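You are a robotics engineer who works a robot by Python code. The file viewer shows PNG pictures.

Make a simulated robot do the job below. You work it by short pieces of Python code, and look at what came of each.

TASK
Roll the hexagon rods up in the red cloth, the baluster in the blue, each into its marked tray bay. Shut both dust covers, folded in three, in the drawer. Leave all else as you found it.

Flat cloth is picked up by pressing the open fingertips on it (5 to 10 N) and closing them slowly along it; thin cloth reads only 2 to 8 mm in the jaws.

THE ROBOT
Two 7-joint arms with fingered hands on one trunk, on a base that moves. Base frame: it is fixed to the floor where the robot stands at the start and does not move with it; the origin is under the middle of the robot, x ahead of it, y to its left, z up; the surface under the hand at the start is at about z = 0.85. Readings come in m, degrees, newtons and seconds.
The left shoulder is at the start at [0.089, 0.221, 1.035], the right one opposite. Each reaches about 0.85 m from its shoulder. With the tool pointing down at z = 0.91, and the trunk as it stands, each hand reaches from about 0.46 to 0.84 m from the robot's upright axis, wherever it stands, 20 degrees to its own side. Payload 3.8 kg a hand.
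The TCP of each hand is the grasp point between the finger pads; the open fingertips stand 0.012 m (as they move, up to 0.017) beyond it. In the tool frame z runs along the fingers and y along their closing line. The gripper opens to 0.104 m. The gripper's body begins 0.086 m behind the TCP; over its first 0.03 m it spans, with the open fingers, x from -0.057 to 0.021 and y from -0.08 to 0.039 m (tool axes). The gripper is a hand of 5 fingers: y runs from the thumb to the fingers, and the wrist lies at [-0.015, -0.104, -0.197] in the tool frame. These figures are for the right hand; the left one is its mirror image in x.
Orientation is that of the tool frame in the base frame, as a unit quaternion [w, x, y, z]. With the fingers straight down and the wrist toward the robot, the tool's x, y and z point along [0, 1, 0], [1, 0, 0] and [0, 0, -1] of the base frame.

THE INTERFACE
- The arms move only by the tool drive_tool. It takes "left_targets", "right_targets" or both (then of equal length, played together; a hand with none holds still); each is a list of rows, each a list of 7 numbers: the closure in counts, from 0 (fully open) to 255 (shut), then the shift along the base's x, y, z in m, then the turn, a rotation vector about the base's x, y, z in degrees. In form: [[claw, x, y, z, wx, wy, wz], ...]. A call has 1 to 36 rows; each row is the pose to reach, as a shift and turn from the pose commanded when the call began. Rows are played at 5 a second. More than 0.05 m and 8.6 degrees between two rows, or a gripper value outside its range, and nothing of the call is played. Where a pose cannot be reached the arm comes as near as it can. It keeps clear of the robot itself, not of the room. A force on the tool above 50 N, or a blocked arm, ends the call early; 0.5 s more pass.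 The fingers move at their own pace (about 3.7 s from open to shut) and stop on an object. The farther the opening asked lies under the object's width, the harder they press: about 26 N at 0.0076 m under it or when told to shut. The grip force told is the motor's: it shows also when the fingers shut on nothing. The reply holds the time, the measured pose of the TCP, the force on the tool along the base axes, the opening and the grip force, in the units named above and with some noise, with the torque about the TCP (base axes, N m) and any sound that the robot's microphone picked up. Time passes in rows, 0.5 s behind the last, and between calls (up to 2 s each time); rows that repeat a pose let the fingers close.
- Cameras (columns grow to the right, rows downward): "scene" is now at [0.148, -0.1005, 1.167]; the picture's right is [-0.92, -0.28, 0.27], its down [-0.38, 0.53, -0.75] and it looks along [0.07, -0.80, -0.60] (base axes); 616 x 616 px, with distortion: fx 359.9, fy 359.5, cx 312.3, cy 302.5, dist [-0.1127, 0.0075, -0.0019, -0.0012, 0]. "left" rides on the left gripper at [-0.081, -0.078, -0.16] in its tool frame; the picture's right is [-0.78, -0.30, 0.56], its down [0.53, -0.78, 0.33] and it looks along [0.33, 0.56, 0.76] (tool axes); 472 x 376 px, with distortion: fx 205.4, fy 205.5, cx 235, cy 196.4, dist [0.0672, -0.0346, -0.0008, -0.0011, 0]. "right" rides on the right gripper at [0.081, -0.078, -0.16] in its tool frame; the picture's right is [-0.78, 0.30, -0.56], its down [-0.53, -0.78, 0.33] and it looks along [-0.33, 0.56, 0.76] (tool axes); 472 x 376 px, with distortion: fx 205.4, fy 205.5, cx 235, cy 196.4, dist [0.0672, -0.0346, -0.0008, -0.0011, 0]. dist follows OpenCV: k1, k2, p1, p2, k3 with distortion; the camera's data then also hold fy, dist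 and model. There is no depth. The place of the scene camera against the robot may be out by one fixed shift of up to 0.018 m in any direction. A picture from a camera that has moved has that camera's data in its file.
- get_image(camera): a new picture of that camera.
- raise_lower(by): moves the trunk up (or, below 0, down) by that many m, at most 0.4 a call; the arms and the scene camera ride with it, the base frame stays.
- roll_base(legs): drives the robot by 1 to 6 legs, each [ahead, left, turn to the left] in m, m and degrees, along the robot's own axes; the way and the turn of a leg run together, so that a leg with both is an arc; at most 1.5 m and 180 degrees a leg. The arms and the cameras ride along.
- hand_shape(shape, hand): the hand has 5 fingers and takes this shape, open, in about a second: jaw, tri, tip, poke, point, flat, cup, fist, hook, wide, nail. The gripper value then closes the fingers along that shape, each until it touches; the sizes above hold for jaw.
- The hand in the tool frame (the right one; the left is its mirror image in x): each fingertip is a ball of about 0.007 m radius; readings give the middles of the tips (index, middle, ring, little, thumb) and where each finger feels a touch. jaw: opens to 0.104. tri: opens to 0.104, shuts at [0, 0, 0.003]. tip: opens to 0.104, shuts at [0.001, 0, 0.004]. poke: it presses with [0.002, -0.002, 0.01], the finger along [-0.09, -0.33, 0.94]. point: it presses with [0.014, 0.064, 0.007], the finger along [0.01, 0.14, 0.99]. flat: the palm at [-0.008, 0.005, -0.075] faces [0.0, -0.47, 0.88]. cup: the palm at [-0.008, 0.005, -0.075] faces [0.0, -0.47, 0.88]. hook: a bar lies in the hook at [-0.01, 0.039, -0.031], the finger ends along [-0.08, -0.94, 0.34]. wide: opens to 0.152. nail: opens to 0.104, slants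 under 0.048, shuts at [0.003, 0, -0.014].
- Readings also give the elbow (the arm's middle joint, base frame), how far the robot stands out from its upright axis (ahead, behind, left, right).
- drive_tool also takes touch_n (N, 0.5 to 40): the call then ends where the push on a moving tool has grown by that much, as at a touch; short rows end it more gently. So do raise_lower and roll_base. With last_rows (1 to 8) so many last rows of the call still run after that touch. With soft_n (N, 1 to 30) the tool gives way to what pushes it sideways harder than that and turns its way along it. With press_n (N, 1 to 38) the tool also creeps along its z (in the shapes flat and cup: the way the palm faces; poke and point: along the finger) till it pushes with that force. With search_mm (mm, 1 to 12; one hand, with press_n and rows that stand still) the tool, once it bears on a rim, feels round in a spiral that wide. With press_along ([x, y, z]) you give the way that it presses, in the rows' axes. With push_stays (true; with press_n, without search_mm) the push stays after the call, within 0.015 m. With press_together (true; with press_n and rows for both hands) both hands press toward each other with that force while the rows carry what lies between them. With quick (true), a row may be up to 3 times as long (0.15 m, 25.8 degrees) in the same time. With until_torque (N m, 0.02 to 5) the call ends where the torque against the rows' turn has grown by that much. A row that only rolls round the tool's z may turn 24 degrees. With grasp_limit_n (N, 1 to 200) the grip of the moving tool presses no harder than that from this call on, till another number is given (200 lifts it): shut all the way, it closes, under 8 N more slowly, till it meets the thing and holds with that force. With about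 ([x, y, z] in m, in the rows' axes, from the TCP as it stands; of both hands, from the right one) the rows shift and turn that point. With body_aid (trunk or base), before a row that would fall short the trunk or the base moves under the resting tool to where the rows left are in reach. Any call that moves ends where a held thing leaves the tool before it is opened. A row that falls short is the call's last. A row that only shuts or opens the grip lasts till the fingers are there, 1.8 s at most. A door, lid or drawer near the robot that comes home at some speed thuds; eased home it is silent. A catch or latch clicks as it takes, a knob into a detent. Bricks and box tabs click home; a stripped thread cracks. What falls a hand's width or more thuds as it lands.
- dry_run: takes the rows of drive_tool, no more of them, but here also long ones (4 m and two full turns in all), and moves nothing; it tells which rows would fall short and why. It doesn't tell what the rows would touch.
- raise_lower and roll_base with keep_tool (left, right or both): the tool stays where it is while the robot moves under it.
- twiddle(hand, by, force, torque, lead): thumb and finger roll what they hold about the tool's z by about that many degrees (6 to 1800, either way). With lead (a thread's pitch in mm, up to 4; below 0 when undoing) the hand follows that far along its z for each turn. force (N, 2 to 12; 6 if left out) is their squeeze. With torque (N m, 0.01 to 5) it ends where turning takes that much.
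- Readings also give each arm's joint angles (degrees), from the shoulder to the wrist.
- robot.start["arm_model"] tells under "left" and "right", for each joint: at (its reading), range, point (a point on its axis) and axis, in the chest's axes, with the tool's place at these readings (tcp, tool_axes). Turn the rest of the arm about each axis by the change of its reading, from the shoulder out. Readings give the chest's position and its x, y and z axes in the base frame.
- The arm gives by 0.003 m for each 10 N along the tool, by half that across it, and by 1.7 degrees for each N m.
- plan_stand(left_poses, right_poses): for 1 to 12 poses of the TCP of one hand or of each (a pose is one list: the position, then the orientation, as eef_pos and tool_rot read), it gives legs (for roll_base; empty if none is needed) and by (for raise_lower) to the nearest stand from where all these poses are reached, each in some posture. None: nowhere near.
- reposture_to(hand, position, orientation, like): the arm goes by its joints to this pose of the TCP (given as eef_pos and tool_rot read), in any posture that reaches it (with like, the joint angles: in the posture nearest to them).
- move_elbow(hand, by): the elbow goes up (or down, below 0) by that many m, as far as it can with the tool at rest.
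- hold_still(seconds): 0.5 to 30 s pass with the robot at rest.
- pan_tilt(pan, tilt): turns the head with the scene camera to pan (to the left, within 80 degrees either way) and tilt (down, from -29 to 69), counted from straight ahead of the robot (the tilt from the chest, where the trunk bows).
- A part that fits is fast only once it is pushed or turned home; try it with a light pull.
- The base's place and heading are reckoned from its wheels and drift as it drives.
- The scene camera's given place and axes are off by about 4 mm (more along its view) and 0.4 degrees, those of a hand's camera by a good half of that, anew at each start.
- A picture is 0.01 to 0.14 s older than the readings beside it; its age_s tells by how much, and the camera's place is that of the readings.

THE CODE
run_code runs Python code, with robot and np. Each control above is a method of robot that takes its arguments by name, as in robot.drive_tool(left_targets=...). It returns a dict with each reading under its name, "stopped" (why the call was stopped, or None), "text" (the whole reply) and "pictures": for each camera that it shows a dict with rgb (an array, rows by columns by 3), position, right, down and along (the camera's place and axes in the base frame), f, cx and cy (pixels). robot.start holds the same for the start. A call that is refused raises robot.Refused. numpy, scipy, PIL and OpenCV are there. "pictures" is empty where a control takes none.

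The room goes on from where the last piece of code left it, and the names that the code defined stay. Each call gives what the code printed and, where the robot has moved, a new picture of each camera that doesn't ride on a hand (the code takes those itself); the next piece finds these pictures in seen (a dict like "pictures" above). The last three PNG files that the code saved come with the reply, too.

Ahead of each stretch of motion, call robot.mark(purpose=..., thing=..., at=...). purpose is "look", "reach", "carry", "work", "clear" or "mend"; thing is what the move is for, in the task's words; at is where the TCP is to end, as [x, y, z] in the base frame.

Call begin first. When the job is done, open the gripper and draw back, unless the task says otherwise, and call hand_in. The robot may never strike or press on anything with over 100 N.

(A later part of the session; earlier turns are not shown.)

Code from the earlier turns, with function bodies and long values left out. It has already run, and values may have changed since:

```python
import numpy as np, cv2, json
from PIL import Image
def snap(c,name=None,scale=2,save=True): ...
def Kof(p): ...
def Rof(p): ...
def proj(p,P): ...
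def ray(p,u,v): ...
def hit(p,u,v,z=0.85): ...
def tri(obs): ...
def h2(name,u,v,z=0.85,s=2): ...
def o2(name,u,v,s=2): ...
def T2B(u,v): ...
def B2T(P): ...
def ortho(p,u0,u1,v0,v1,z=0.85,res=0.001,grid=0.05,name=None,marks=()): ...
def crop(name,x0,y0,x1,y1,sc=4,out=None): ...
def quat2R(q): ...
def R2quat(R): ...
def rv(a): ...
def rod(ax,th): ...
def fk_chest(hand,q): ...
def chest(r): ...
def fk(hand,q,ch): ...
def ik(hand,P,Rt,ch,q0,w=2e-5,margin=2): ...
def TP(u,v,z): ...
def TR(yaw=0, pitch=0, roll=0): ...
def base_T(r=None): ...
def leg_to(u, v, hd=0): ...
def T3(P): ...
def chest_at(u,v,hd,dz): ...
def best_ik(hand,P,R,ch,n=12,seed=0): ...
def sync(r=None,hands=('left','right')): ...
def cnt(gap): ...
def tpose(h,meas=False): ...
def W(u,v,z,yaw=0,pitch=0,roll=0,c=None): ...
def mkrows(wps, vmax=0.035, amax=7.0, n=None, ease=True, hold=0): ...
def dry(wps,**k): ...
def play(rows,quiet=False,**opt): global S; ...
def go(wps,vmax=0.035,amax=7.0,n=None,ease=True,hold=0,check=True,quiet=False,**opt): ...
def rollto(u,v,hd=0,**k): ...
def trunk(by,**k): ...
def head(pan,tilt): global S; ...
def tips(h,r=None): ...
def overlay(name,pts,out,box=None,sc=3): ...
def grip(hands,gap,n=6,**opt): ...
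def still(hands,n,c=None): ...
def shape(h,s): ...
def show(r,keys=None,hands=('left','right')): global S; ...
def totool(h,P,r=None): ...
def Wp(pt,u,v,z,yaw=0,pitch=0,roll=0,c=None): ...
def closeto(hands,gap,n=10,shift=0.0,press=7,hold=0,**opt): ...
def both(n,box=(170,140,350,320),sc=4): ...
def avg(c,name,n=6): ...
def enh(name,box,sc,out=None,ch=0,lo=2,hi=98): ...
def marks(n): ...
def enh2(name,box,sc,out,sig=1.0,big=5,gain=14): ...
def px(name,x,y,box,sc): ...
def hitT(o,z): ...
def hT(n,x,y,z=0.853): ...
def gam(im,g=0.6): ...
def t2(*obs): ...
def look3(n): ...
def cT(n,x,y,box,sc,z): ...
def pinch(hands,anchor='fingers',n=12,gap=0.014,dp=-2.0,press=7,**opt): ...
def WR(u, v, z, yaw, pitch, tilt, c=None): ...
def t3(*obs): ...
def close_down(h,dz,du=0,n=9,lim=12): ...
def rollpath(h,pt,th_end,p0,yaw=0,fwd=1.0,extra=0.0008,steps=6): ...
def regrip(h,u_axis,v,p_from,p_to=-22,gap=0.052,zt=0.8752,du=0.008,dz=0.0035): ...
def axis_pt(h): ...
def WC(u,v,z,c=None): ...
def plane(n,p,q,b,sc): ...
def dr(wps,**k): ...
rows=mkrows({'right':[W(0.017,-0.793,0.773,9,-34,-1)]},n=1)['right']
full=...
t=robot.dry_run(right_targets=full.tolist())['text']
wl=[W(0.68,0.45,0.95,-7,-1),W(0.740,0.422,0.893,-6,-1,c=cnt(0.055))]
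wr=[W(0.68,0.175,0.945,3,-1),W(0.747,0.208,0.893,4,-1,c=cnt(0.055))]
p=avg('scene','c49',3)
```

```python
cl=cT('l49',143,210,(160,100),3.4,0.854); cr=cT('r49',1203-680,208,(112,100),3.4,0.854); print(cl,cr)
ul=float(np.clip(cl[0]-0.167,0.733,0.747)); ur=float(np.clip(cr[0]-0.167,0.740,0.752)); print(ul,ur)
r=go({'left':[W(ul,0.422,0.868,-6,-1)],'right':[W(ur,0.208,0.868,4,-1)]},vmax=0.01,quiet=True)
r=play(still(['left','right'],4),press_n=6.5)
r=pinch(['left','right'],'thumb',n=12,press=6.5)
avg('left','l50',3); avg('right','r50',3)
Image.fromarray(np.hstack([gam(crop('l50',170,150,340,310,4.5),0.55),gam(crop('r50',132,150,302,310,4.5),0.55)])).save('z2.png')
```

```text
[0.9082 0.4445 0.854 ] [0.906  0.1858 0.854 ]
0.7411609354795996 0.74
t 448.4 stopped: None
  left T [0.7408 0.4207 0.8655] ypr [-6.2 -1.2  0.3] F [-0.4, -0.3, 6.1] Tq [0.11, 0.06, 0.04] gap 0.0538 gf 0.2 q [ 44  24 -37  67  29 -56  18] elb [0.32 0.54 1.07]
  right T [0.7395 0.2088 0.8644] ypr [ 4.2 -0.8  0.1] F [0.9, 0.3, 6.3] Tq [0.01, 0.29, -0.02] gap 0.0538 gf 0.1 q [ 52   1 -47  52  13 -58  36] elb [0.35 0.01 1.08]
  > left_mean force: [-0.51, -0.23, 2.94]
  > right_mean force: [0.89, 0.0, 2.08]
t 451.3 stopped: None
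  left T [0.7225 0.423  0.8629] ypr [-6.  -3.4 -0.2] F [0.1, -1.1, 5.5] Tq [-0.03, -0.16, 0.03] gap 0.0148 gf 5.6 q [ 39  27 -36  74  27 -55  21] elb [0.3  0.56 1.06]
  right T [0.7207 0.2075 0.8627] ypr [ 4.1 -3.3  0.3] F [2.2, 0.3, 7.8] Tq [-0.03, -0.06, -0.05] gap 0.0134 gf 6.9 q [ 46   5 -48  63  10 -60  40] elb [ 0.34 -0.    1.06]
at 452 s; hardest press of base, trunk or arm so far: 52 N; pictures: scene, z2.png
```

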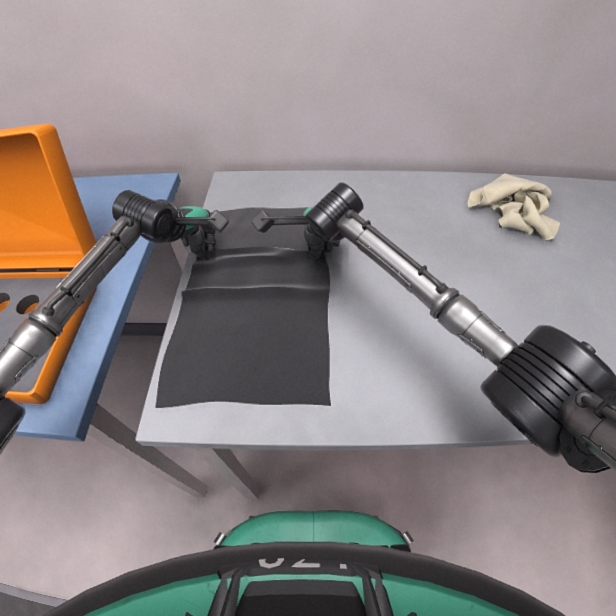

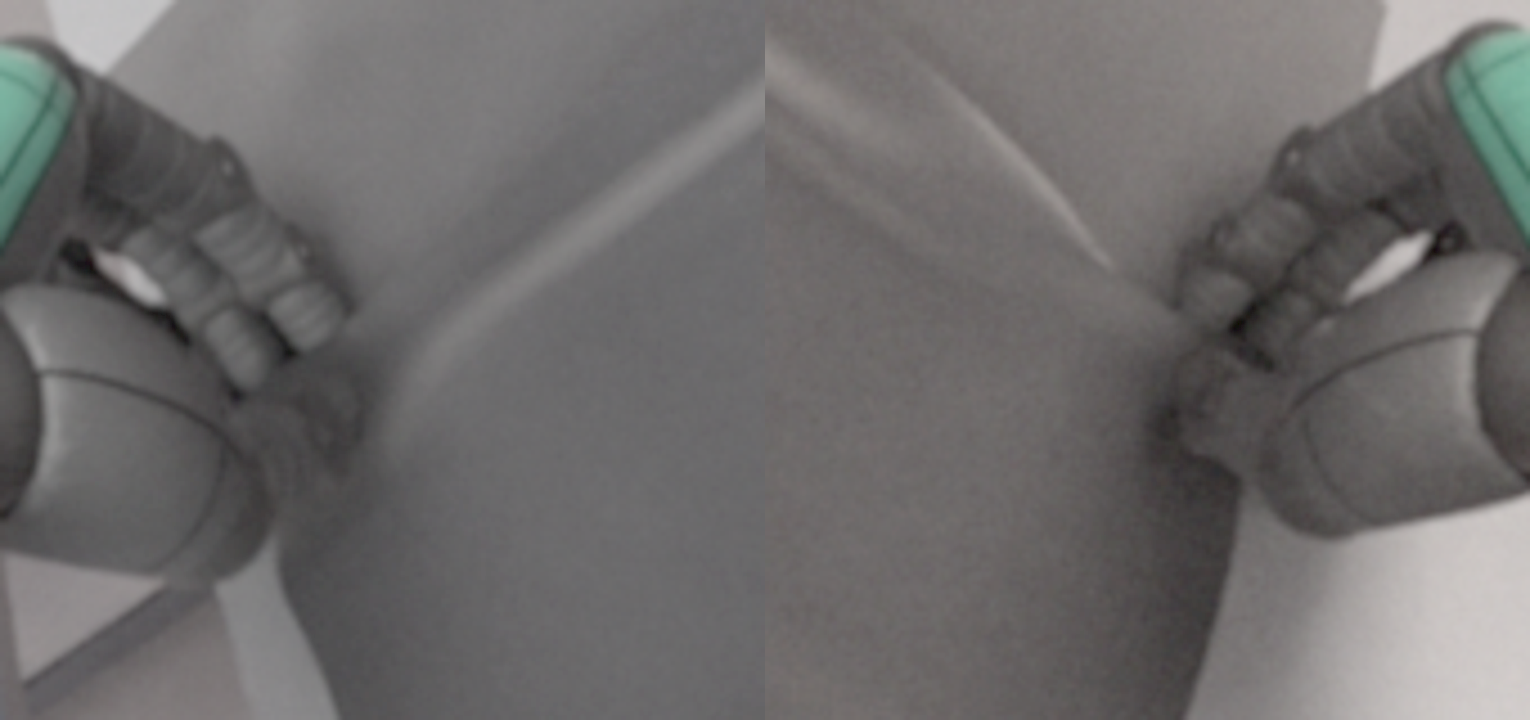

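```python
r=play(still(['left','right'],4,255),press_n=5,grasp_limit_n=18)
robot.mark(purpose='carry',thing='grey dust cover',at=TP(0.2,-0.788,1.2).tolist())
sync()
Tl=tpose('left')[0]; Tr=tpose('right')[0]
r=go({'left':[W(Tl[0],Tl[1],0.88,-6,-3),W(Tl[0]-0.015,Tl[1],0.93,-6,-5)],'right':[W(Tr[0],Tr[1],0.88,4,-3),W(Tr[0]-0.015,Tr[1],0.93,4,-5)]},vmax=0.012)
p=avg('scene','c51',3); gam(crop('c51',110,150,400,440,4),0.6).save('z1.png')
avg('left','l51',3); avg('right','r51',3)
Image.fromarray(np.hstack([gam(crop('l51',170,150,340,310,4.5),0.55),gam(crop('r51',132,150,302,310,4.5),0.55)])).save('z2.png')
```

```text
t 453.4 stopped: None
  left T [0.7214 0.4235 0.8634] ypr [-6.  -3.2 -0.2] F [-1.4, -0.2, 5.3] Tq [-0.04, -0.14, 0.02] gap 0.0081 gf 18.2 q [ 39  27 -36  75  28 -55  21] elb [0.3  0.56 1.06]
  right T [0.72   0.2086 0.8635] ypr [ 4.1 -3.1  0.3] F [2.1, 1.5, 4.9] Tq [-0.04, -0.04, -0.03] gap 0.005 gf 18.7 q [ 46   5 -48  63  10 -60  40] elb [ 0.34 -0.    1.06]
  > left_mean force: [-1.08, -0.29, 5.24]
  > right_mean force: [1.5, 1.23, 5.61]
t 455.5 stopped: None
  left T [0.7068 0.4234 0.9264] ypr [-6.  -4.5  0.3] F [-0.7, 0.1, -0.2] Tq [-0.02, -0.1, 0.0] gap 0.0078 gf 17.7 q [ 38  32 -34  88  28 -64  24] elb [0.29 0.58 1.06]
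  right T [0.705  0.2064 0.9256] ypr [ 3.7 -5.1 -0.4] F [0.5, 0.8, -0.4] Tq [-0.09, 0.04, -0.06] gap 0.005 gf 17.8 q [ 46   9 -46  78   9 -71  40] elb [ 0.33 -0.02  1.06]
at 456 s; hardest press of base, trunk or arm so far: 52 N; pictures: scene, z1.png, z2.png
```

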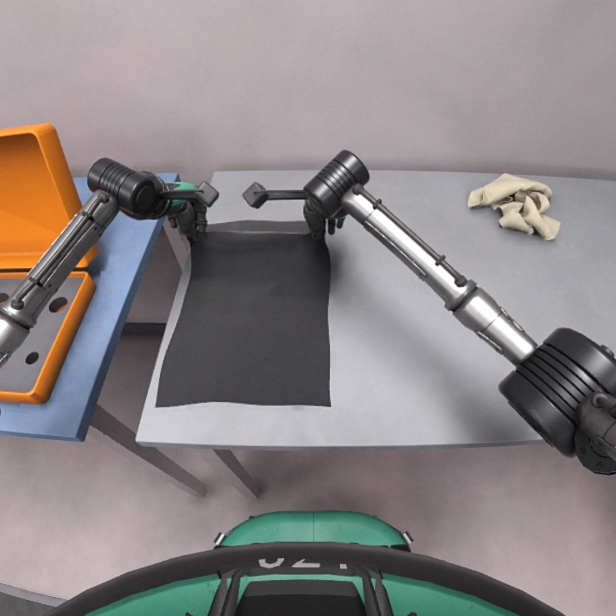

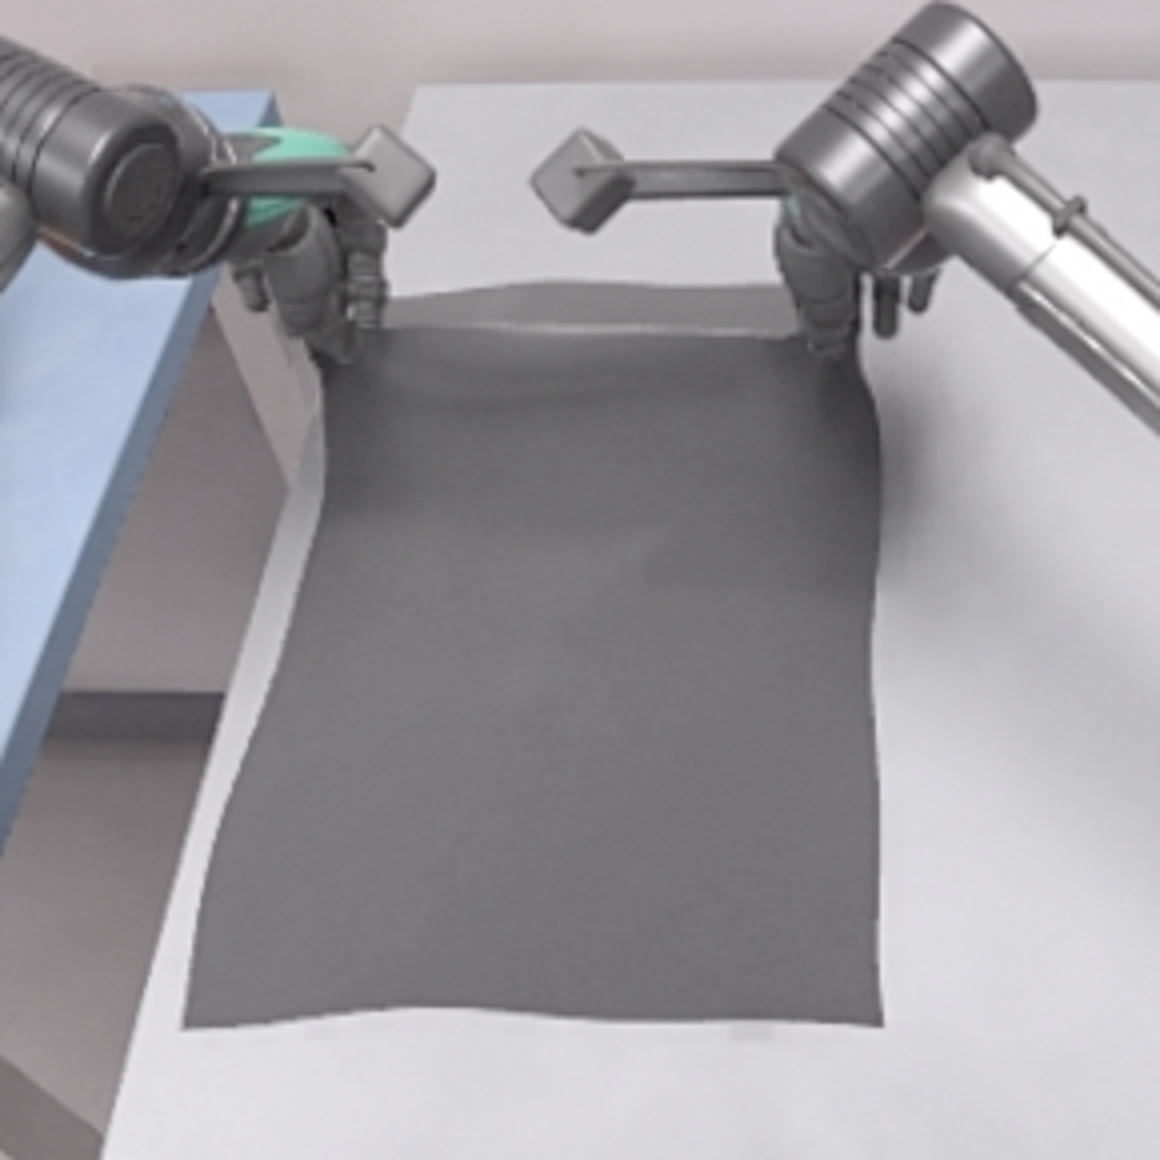

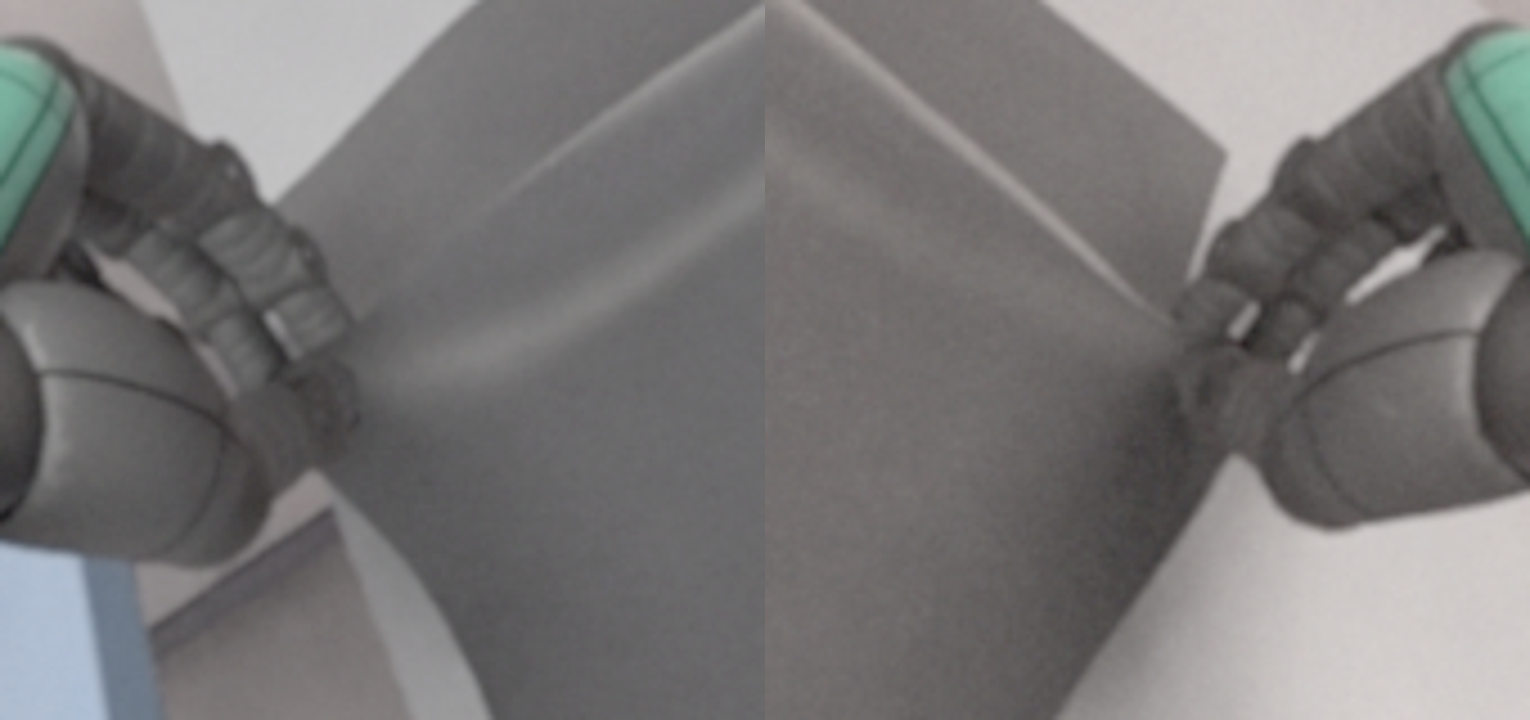

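```python
wl=[W(0.665,0.405,1.03,-6,-10),W(0.60,0.365,1.16,-6,-22),W(0.585,0.336,1.245,-6,-30)]
wr=[W(0.663,0.188,1.03,4,-10),W(0.598,0.148,1.16,4,-22),W(0.583,0.119,1.245,4,-30)]
r=go({'left':wl,'right':wr},vmax=0.025)
snap('scene','c52'); avg('left','l52',2); avg('right','r52',2)
Image.fromarray(np.hstack([gam(crop('l52',0,0,472,376,1.8),0.7),gam(crop('r52',0,0,472,376,1.8),0.7)])).save('z2.png')
```

```text
t 459.6 stopped: None
  left T [0.5847 0.3359 1.2416] ypr [ -5.9 -29.7   0.5] F [-1.1, -0.1, 0.6] Tq [0.04, 0.06, 0.02] gap 0.0078 gf 18.0 q [ 54  31 -29 133  22 -99  40] elb [0.34 0.58 1.12]
  right T [0.583  0.1174 1.2412] ypr [  4.  -29.9  -0.3] F [0.5, 0.4, -0.9] Tq [-0.04, -0.06, -0.07] gap 0.005 gf 18.0 q [  53   25  -30  132   16 -102   38] elb [ 0.34 -0.11  1.11]
at 461 s; hardest press of base, trunk or arm so far: 52 N; pictures: scene, c52.png, z2.png
```

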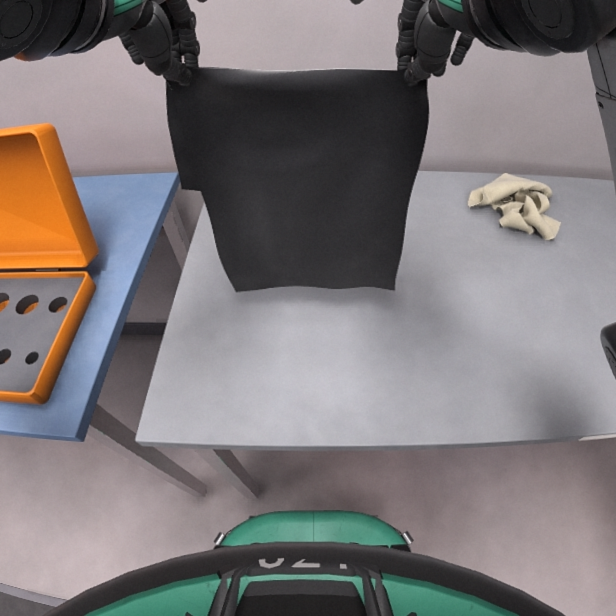

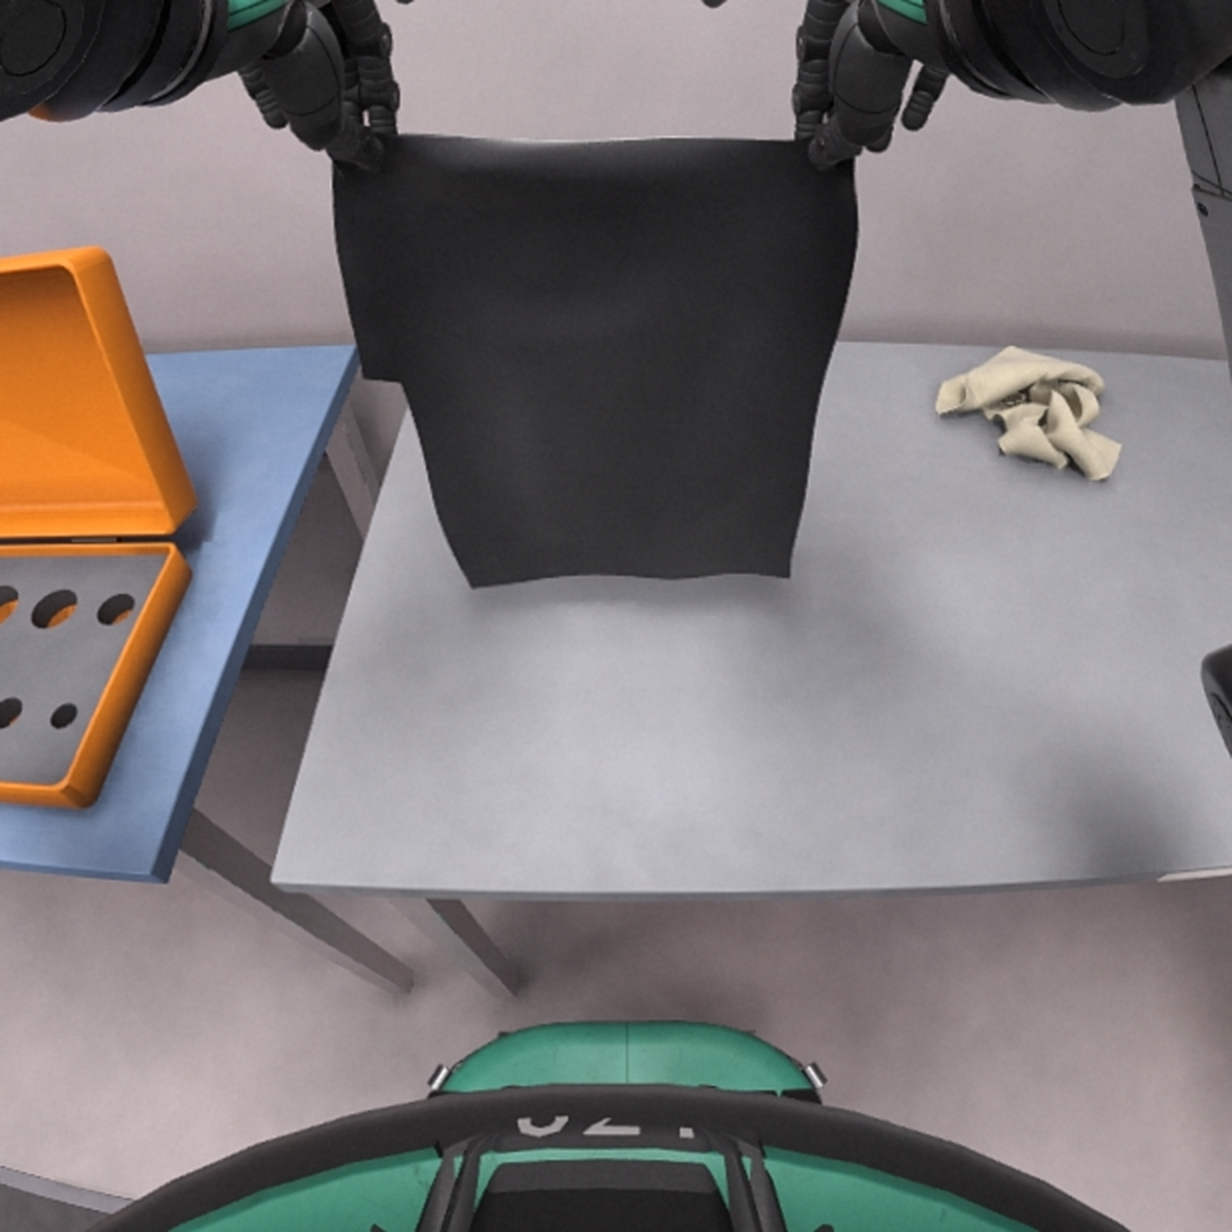

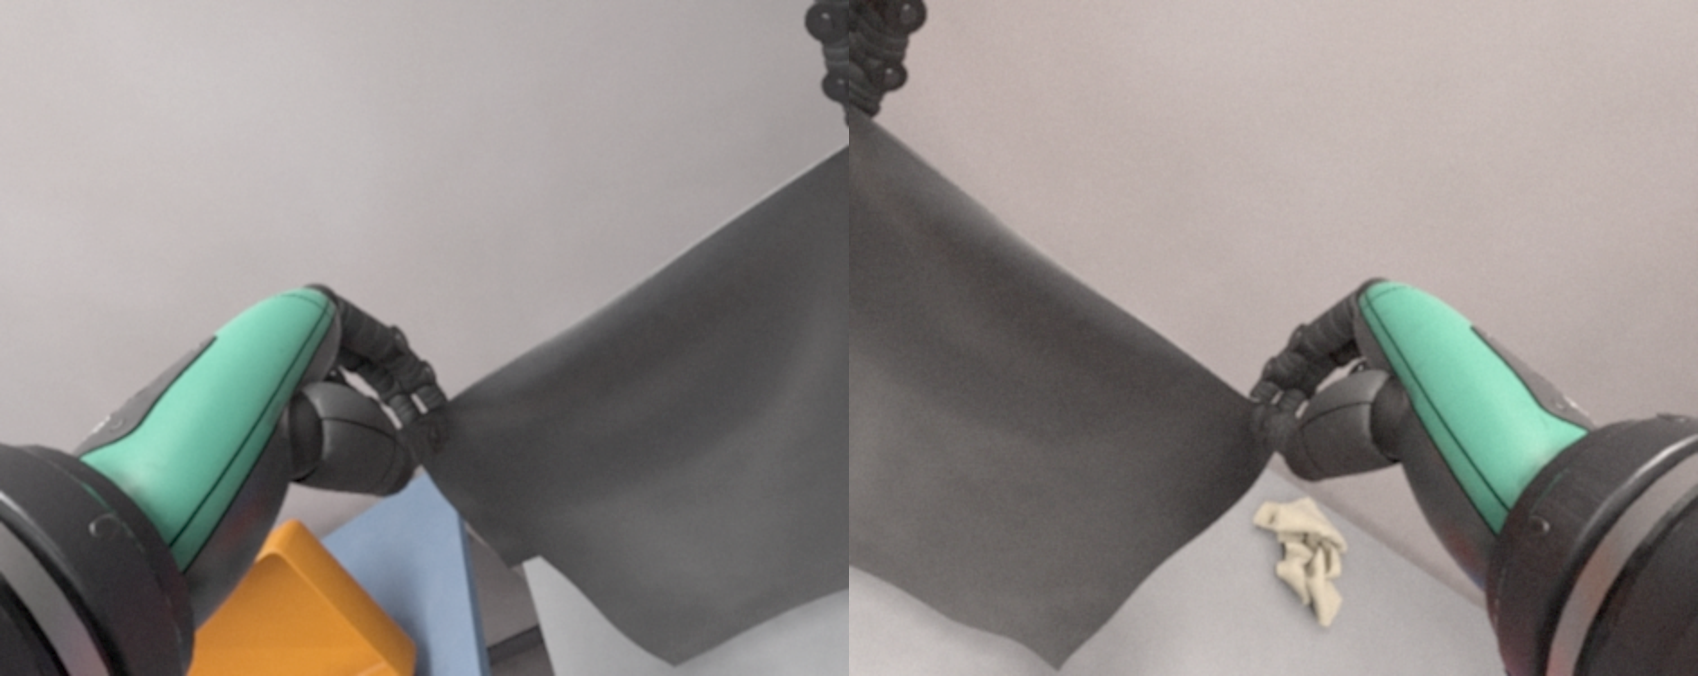

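```python
Z=(0,0)
print('B left',t3(('c52',472,587,Z,2),('l52',676,666,Z,1.8)))
print('B right',t3(('c52',790,577,Z,2),('r52',1059-849,668,Z,1.8)))
print('A left',t3(('c52',363,378,Z,2),('l52',510,568,Z,1.8)))
```

```text
B left (array([0.5842, 0.3443, 0.905 ]), array([0.0039, 0.0039]))
B right (array([0.5891, 0.0831, 0.91  ]), array([0.001, 0.001]))
A left (array([0.5907, 0.3804, 1.1056]), array([0.0052, 0.0052]))
at 461 s; hardest press of base, trunk or arm so far: 52 N; pictures: none, as the robot has not moved
```

```python
def leg_from(a,b):
    # straight leg between stands a and b (u,v), heading 0
    return [float(b[0]-a[0]),float(b[1]-a[1]),0.0]
l1=leg_to(-0.25,-0.22,0)
r=robot.roll_base(legs=[l1,leg_from((-0.25,-0.22),(-0.25,-0.788))]); show(r); sync(r); print(base_T())
p=avg('scene','c53',3); Image.fromarray(p['rgb']).resize((1232,1232),Image.LANCZOS).save('c53.png')
```

```text
t 469.2 stopped: None
  left T [ 0.2394 -0.6785  1.2413] ypr [ -5.3 -29.8   0.5] F [-1.4, -0.3, 0.9] Tq [0.06, 0.06, 0.06] gap 0.0078 gf 18.4 q [ 54  31 -29 133  22 -99  40] elb [-0.01 -0.43  1.12]
  right T [ 0.2402 -0.8968  1.2407] ypr [  4.6 -29.8  -0.2] F [0.8, 1.0, -0.6] Tq [-0.09, 0.01, -0.14] gap 0.005 gf 17.8 q [  52   25  -30  132   15 -102   38] elb [ 0.   -1.13  1.11]
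[-0.2469 -0.7955  0.6   ]
at 469 s; hardest press of base, trunk or arm so far: 52 N; pictures: scene, c53.png
```

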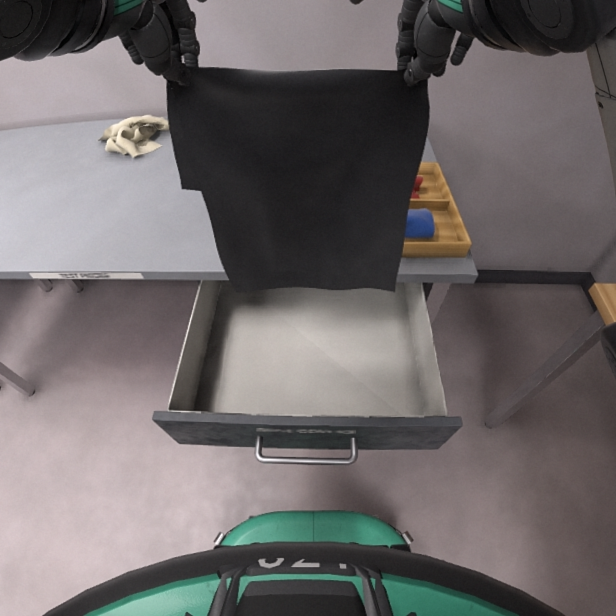

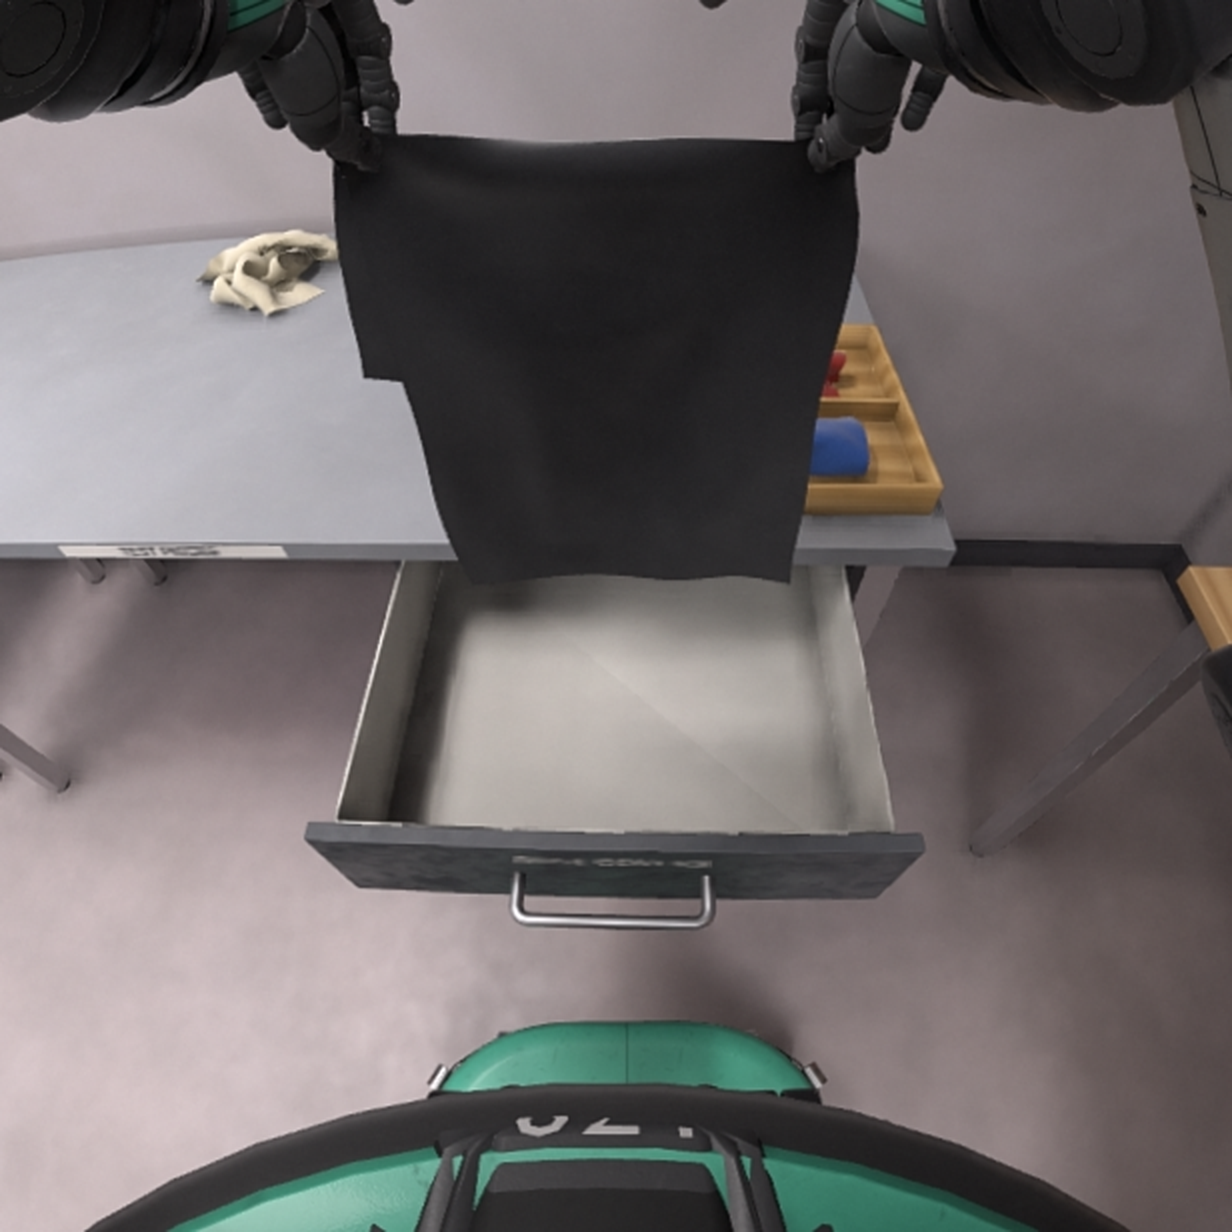

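```python
print('walls',[hT('c53',x,y,0.805) for x,y in [(339,818),(891,831),(402,563),(846,568)]])
print('front',[hT('c53',x,y,0.82) for x,y in [(309,822),(919,834)]],'table edge',[hT('c53',x,y,0.853) for x,y in [(400,545),(900,549)]])
def WW(u,z,p,dz=0.0,du=0.0,vc=-0.786,c=None,sep=0.2175):
    return W(u+du,vc+sep/2,z+dz,-6,p,c=c),W(u,vc-sep/2,z,4,p,c=c)
def two(ws): return {'left':[w[0] for w in ws],'right':[w[1] for w in ws]}
path=[WW(0.305,1.08,-20,0.007),WW(0.305,1.03,-15,0.007),WW(0.125,0.87,-5,0.007),WW(0.29,0.715,-5,0,0.007)]
print(dr(two(path),vmax=0.035))
```

```text
walls [array([ 0.0724, -0.5586,  0.805 ]), array([ 0.0645, -1.0125,  0.805 ]), array([ 0.3509, -0.5589,  0.805 ]), array([ 0.3471, -1.0238,  0.805 ])]
front [array([ 0.0625, -0.5408,  0.82  ]), array([ 0.056 , -1.0293,  0.82  ])] table edge [array([ 0.3327, -0.5724,  0.853 ]), array([ 0.3311, -1.0637,  0.853 ])]
every row is in reach
at 469 s; hardest press of base, trunk or arm so far: 52 N; pictures: scene
```

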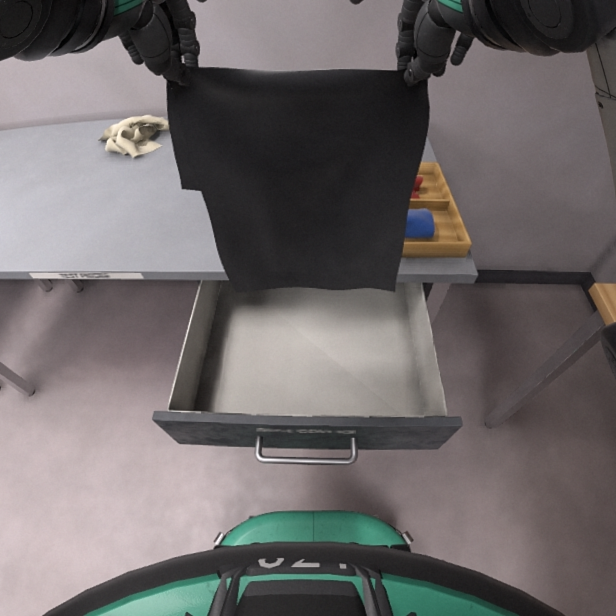

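```python
robot.mark(purpose='work',thing='grey dust cover',at=TP(0.28,-0.786,0.712).tolist())
r=go(two([WW(0.28,1.17,-26,0.005),WW(0.298,1.08,-20,0.007),WW(0.298,1.042,-16,0.007)]),vmax=0.022)
p=avg('scene','c54',3); gam(crop('c54',150,130,470,450,3.5),0.65).save('z1.png')
avg('left','l54',2); avg('right','r54',2)
Image.fromarray(np.hstack([gam(crop('l54',0,0,472,376,1.8),0.7),gam(crop('r54',0,0,472,376,1.8),0.7)])).save('z2.png')
```

```text
t 472.0 stopped: None
  left T [ 0.2981 -0.6764  1.049 ] ypr [ -5.9 -16.1  -0.2] F [-1.1, -0.3, 0.2] Tq [0.03, -0.06, 0.06] gap 0.0078 gf 18.0 q [ 38  33 -36 116  18 -78  39] elb [-0.06 -0.43  1.07]
  right T [ 0.2981 -0.8943  1.0416] ypr [  3.9 -16.1   0. ] F [0.3, 0.6, -0.4] Tq [-0.07, 0.01, -0.06] gap 0.005 gf 18.1 q [ 36  28 -36 115  11 -82  40] elb [-0.05 -1.14  1.05]
at 473 s; hardest press of base, trunk or arm so far: 52 N; pictures: scene, z1.png, z2.png
```

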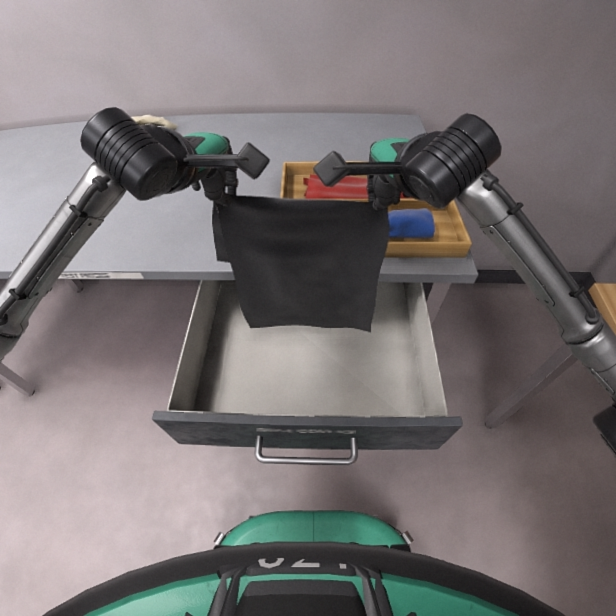

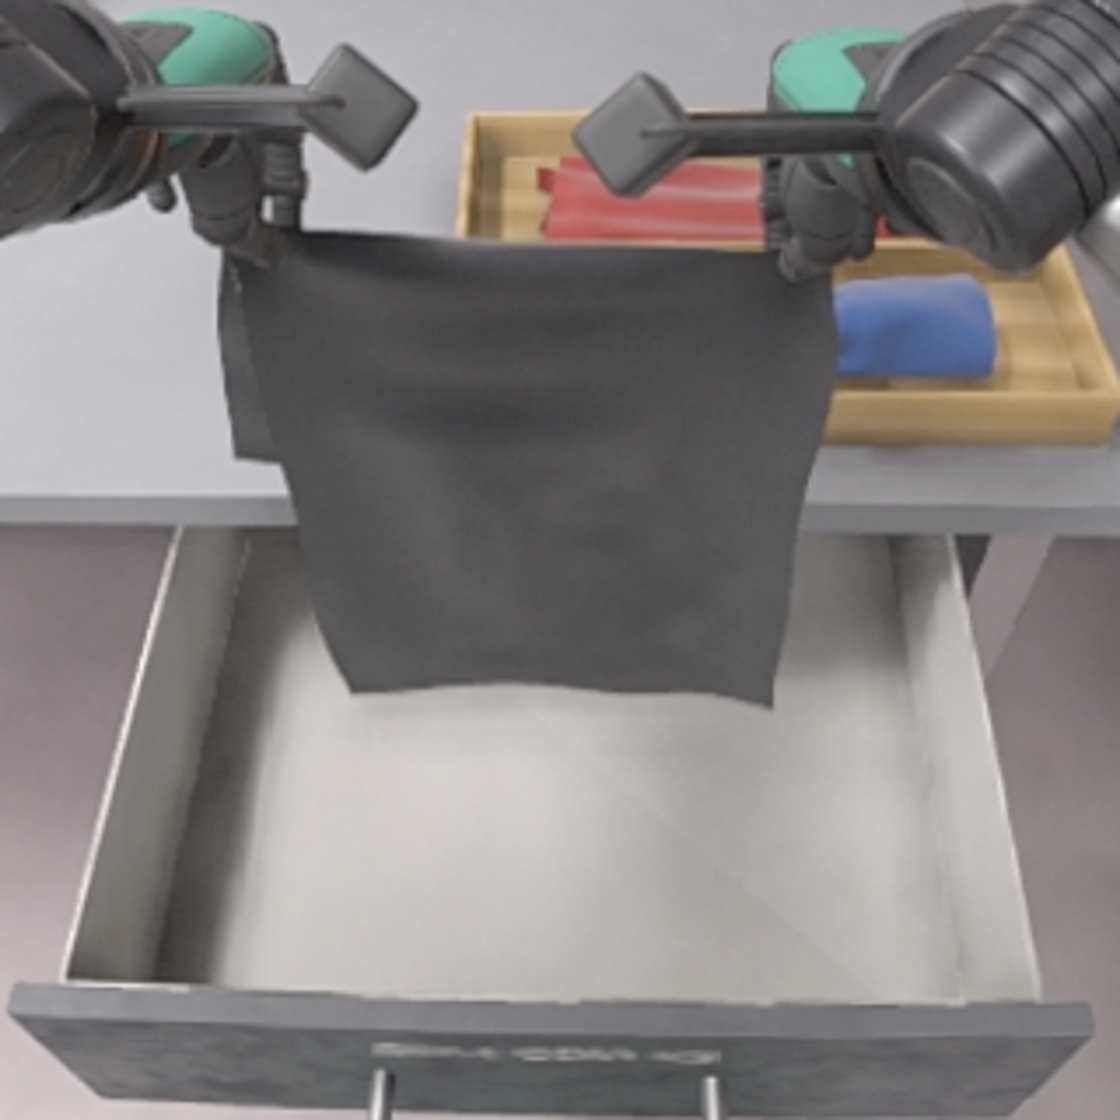

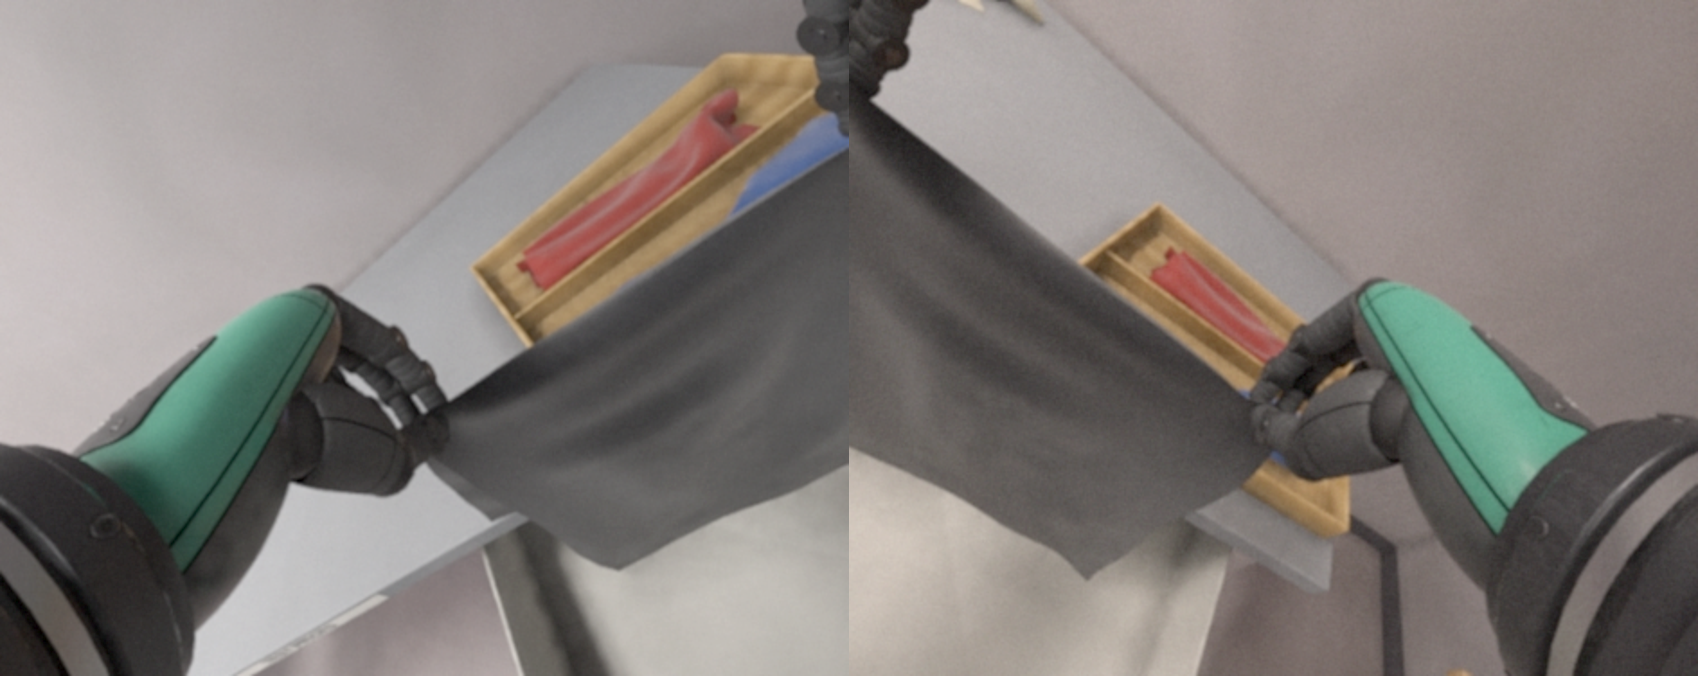

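```python
A=(150,130)
print('B left',t3(('c54',352,692,A,3.5),('l54',620,570,Z,1.8)))
print('B right',t3(('c54',772,708,A,3.5),('r54',1089-849,579,Z,1.8)))
print('A left',t3(('c54',235,458,A,3.5),('l54',491,519,Z,1.8)))
```

```text
B left (array([ 0.2982, -0.661 ,  0.7112]), array([0.0047, 0.0047]))
B right (array([ 0.2976, -0.9227,  0.6965]), array([0.0007, 0.0007]))
A left (array([ 0.3168, -0.623 ,  0.8996]), array([0.0047, 0.0047]))
at 473 s; hardest press of base, trunk or arm so far: 52 N; pictures: none, as the robot has not moved
```

```python
r=go(two([WW(0.292,1.031,-15,0.003),WW(0.270,1.022,-14,0.002),WW(0.235,0.995,-12,0.002),WW(0.113,0.872,-4,0.002)]),vmax=0.015)
p=avg('scene','c55',3); gam(crop('c55',150,200,470,480,3.5),0.65).save('z1.png')
avg('left','l55',2); avg('right','r55',2)
Image.fromarray(np.hstack([gam(crop('l55',0,0,472,376,1.8),0.7),gam(crop('r55',0,0,472,376,1.8),0.7)])).save('z2.png')
```

```text
t 477.3 stopped: None
  left T [ 0.1124 -0.6766  0.874 ] ypr [-5.8 -4.2 -0.2] F [-0.7, -0.1, 0.2] Tq [0.01, -0.06, 0.02] gap 0.0078 gf 17.9 q [  6  46 -44 133   1 -73  55] elb [-0.19 -0.38  1.04]
  right T [ 0.113  -0.8938  0.8717] ypr [ 4.  -4.1  0.1] F [0.6, 0.5, -0.2] Tq [-0.06, 0.06, -0.05] gap 0.005 gf 17.4 q [  5  39 -45 132  -4 -77  55] elb [-0.19 -1.19  1.02]
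at 478 s; hardest press of base, trunk or arm so far: 52 N; pictures: scene, z1.png, z2.png
```

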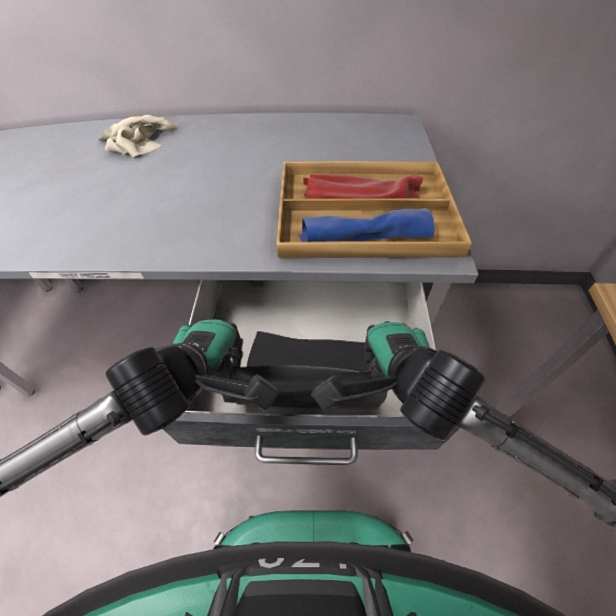

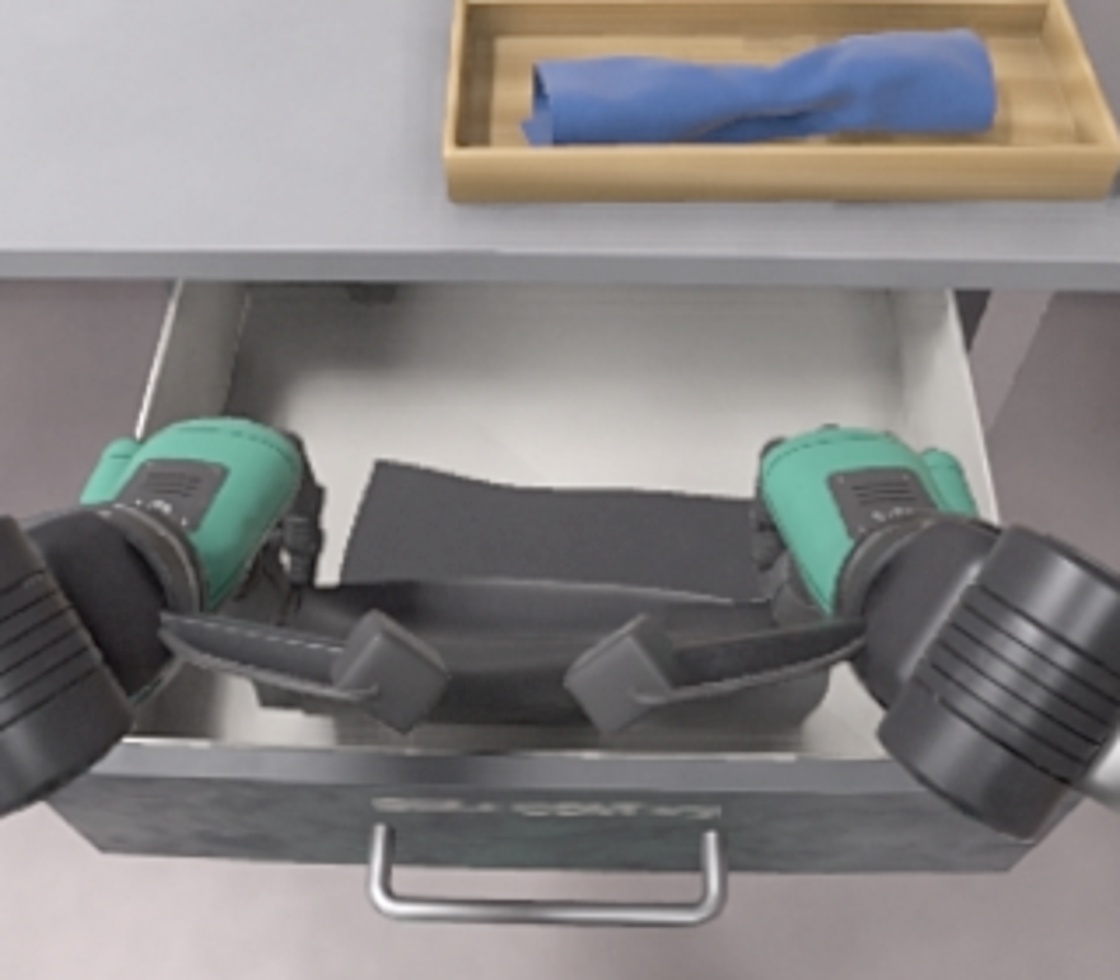

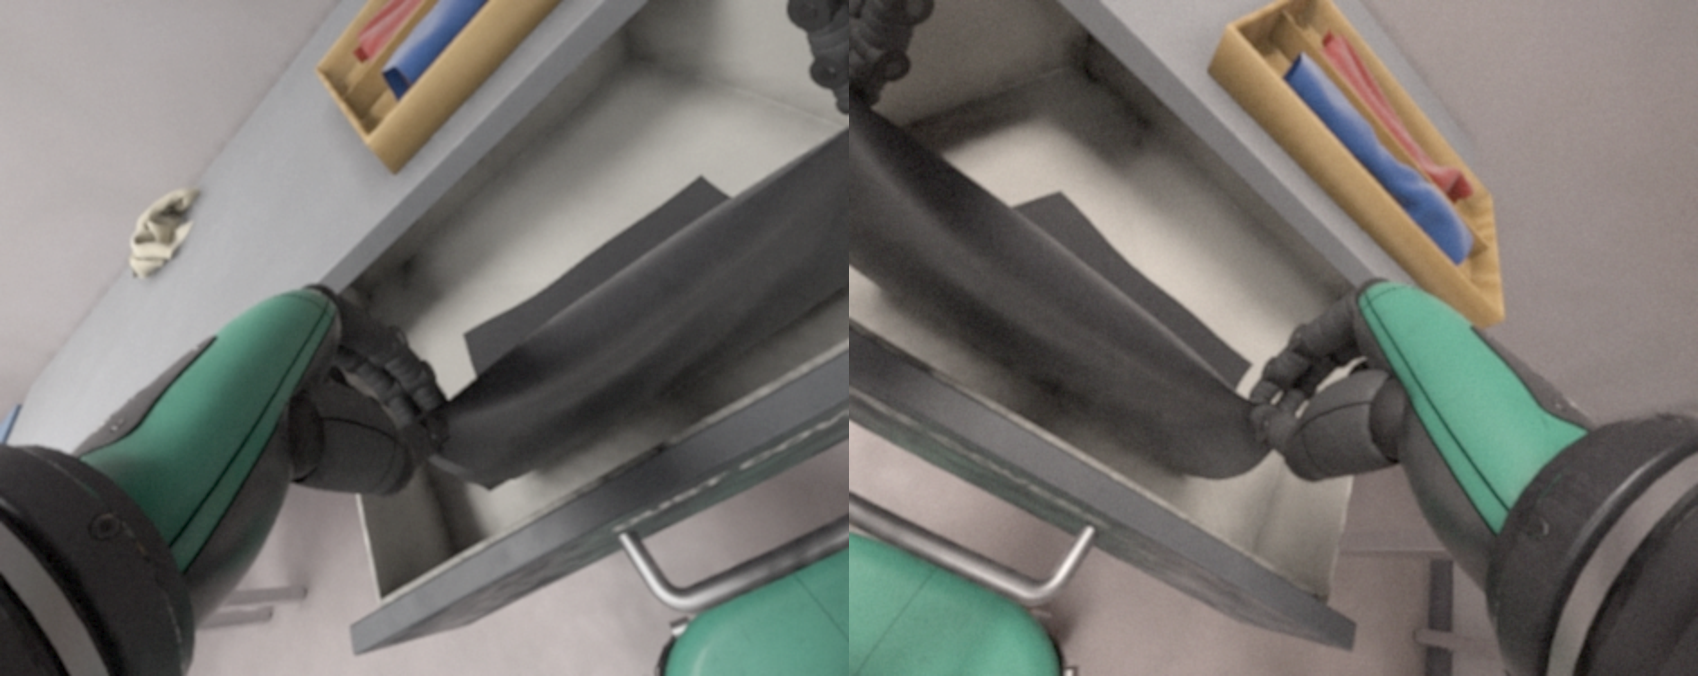

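```python
avg('scene','c56',4); avg('left','l56',4); avg('right','r56',4)
gam(crop('c56',100,150,520,520,2.5),0.8).save('a.png')
gam(crop('l56',0,0,472,376,2),0.8).save('b.png')
gam(crop('r56',0,0,472,376,2),0.8).save('c.png')
print(tpose('left',True),tpose('right',True))
```

```text
(array([ 0.1124, -0.6766,  0.874 ]), array([-5.837 , -4.222 , -0.2105])) (array([ 0.113 , -0.8938,  0.8717]), array([ 3.9501, -4.14  ,  0.0765]))
at 478 s; hardest press of base, trunk or arm so far: 52 N; pictures: a.png, b.png, c.png
```

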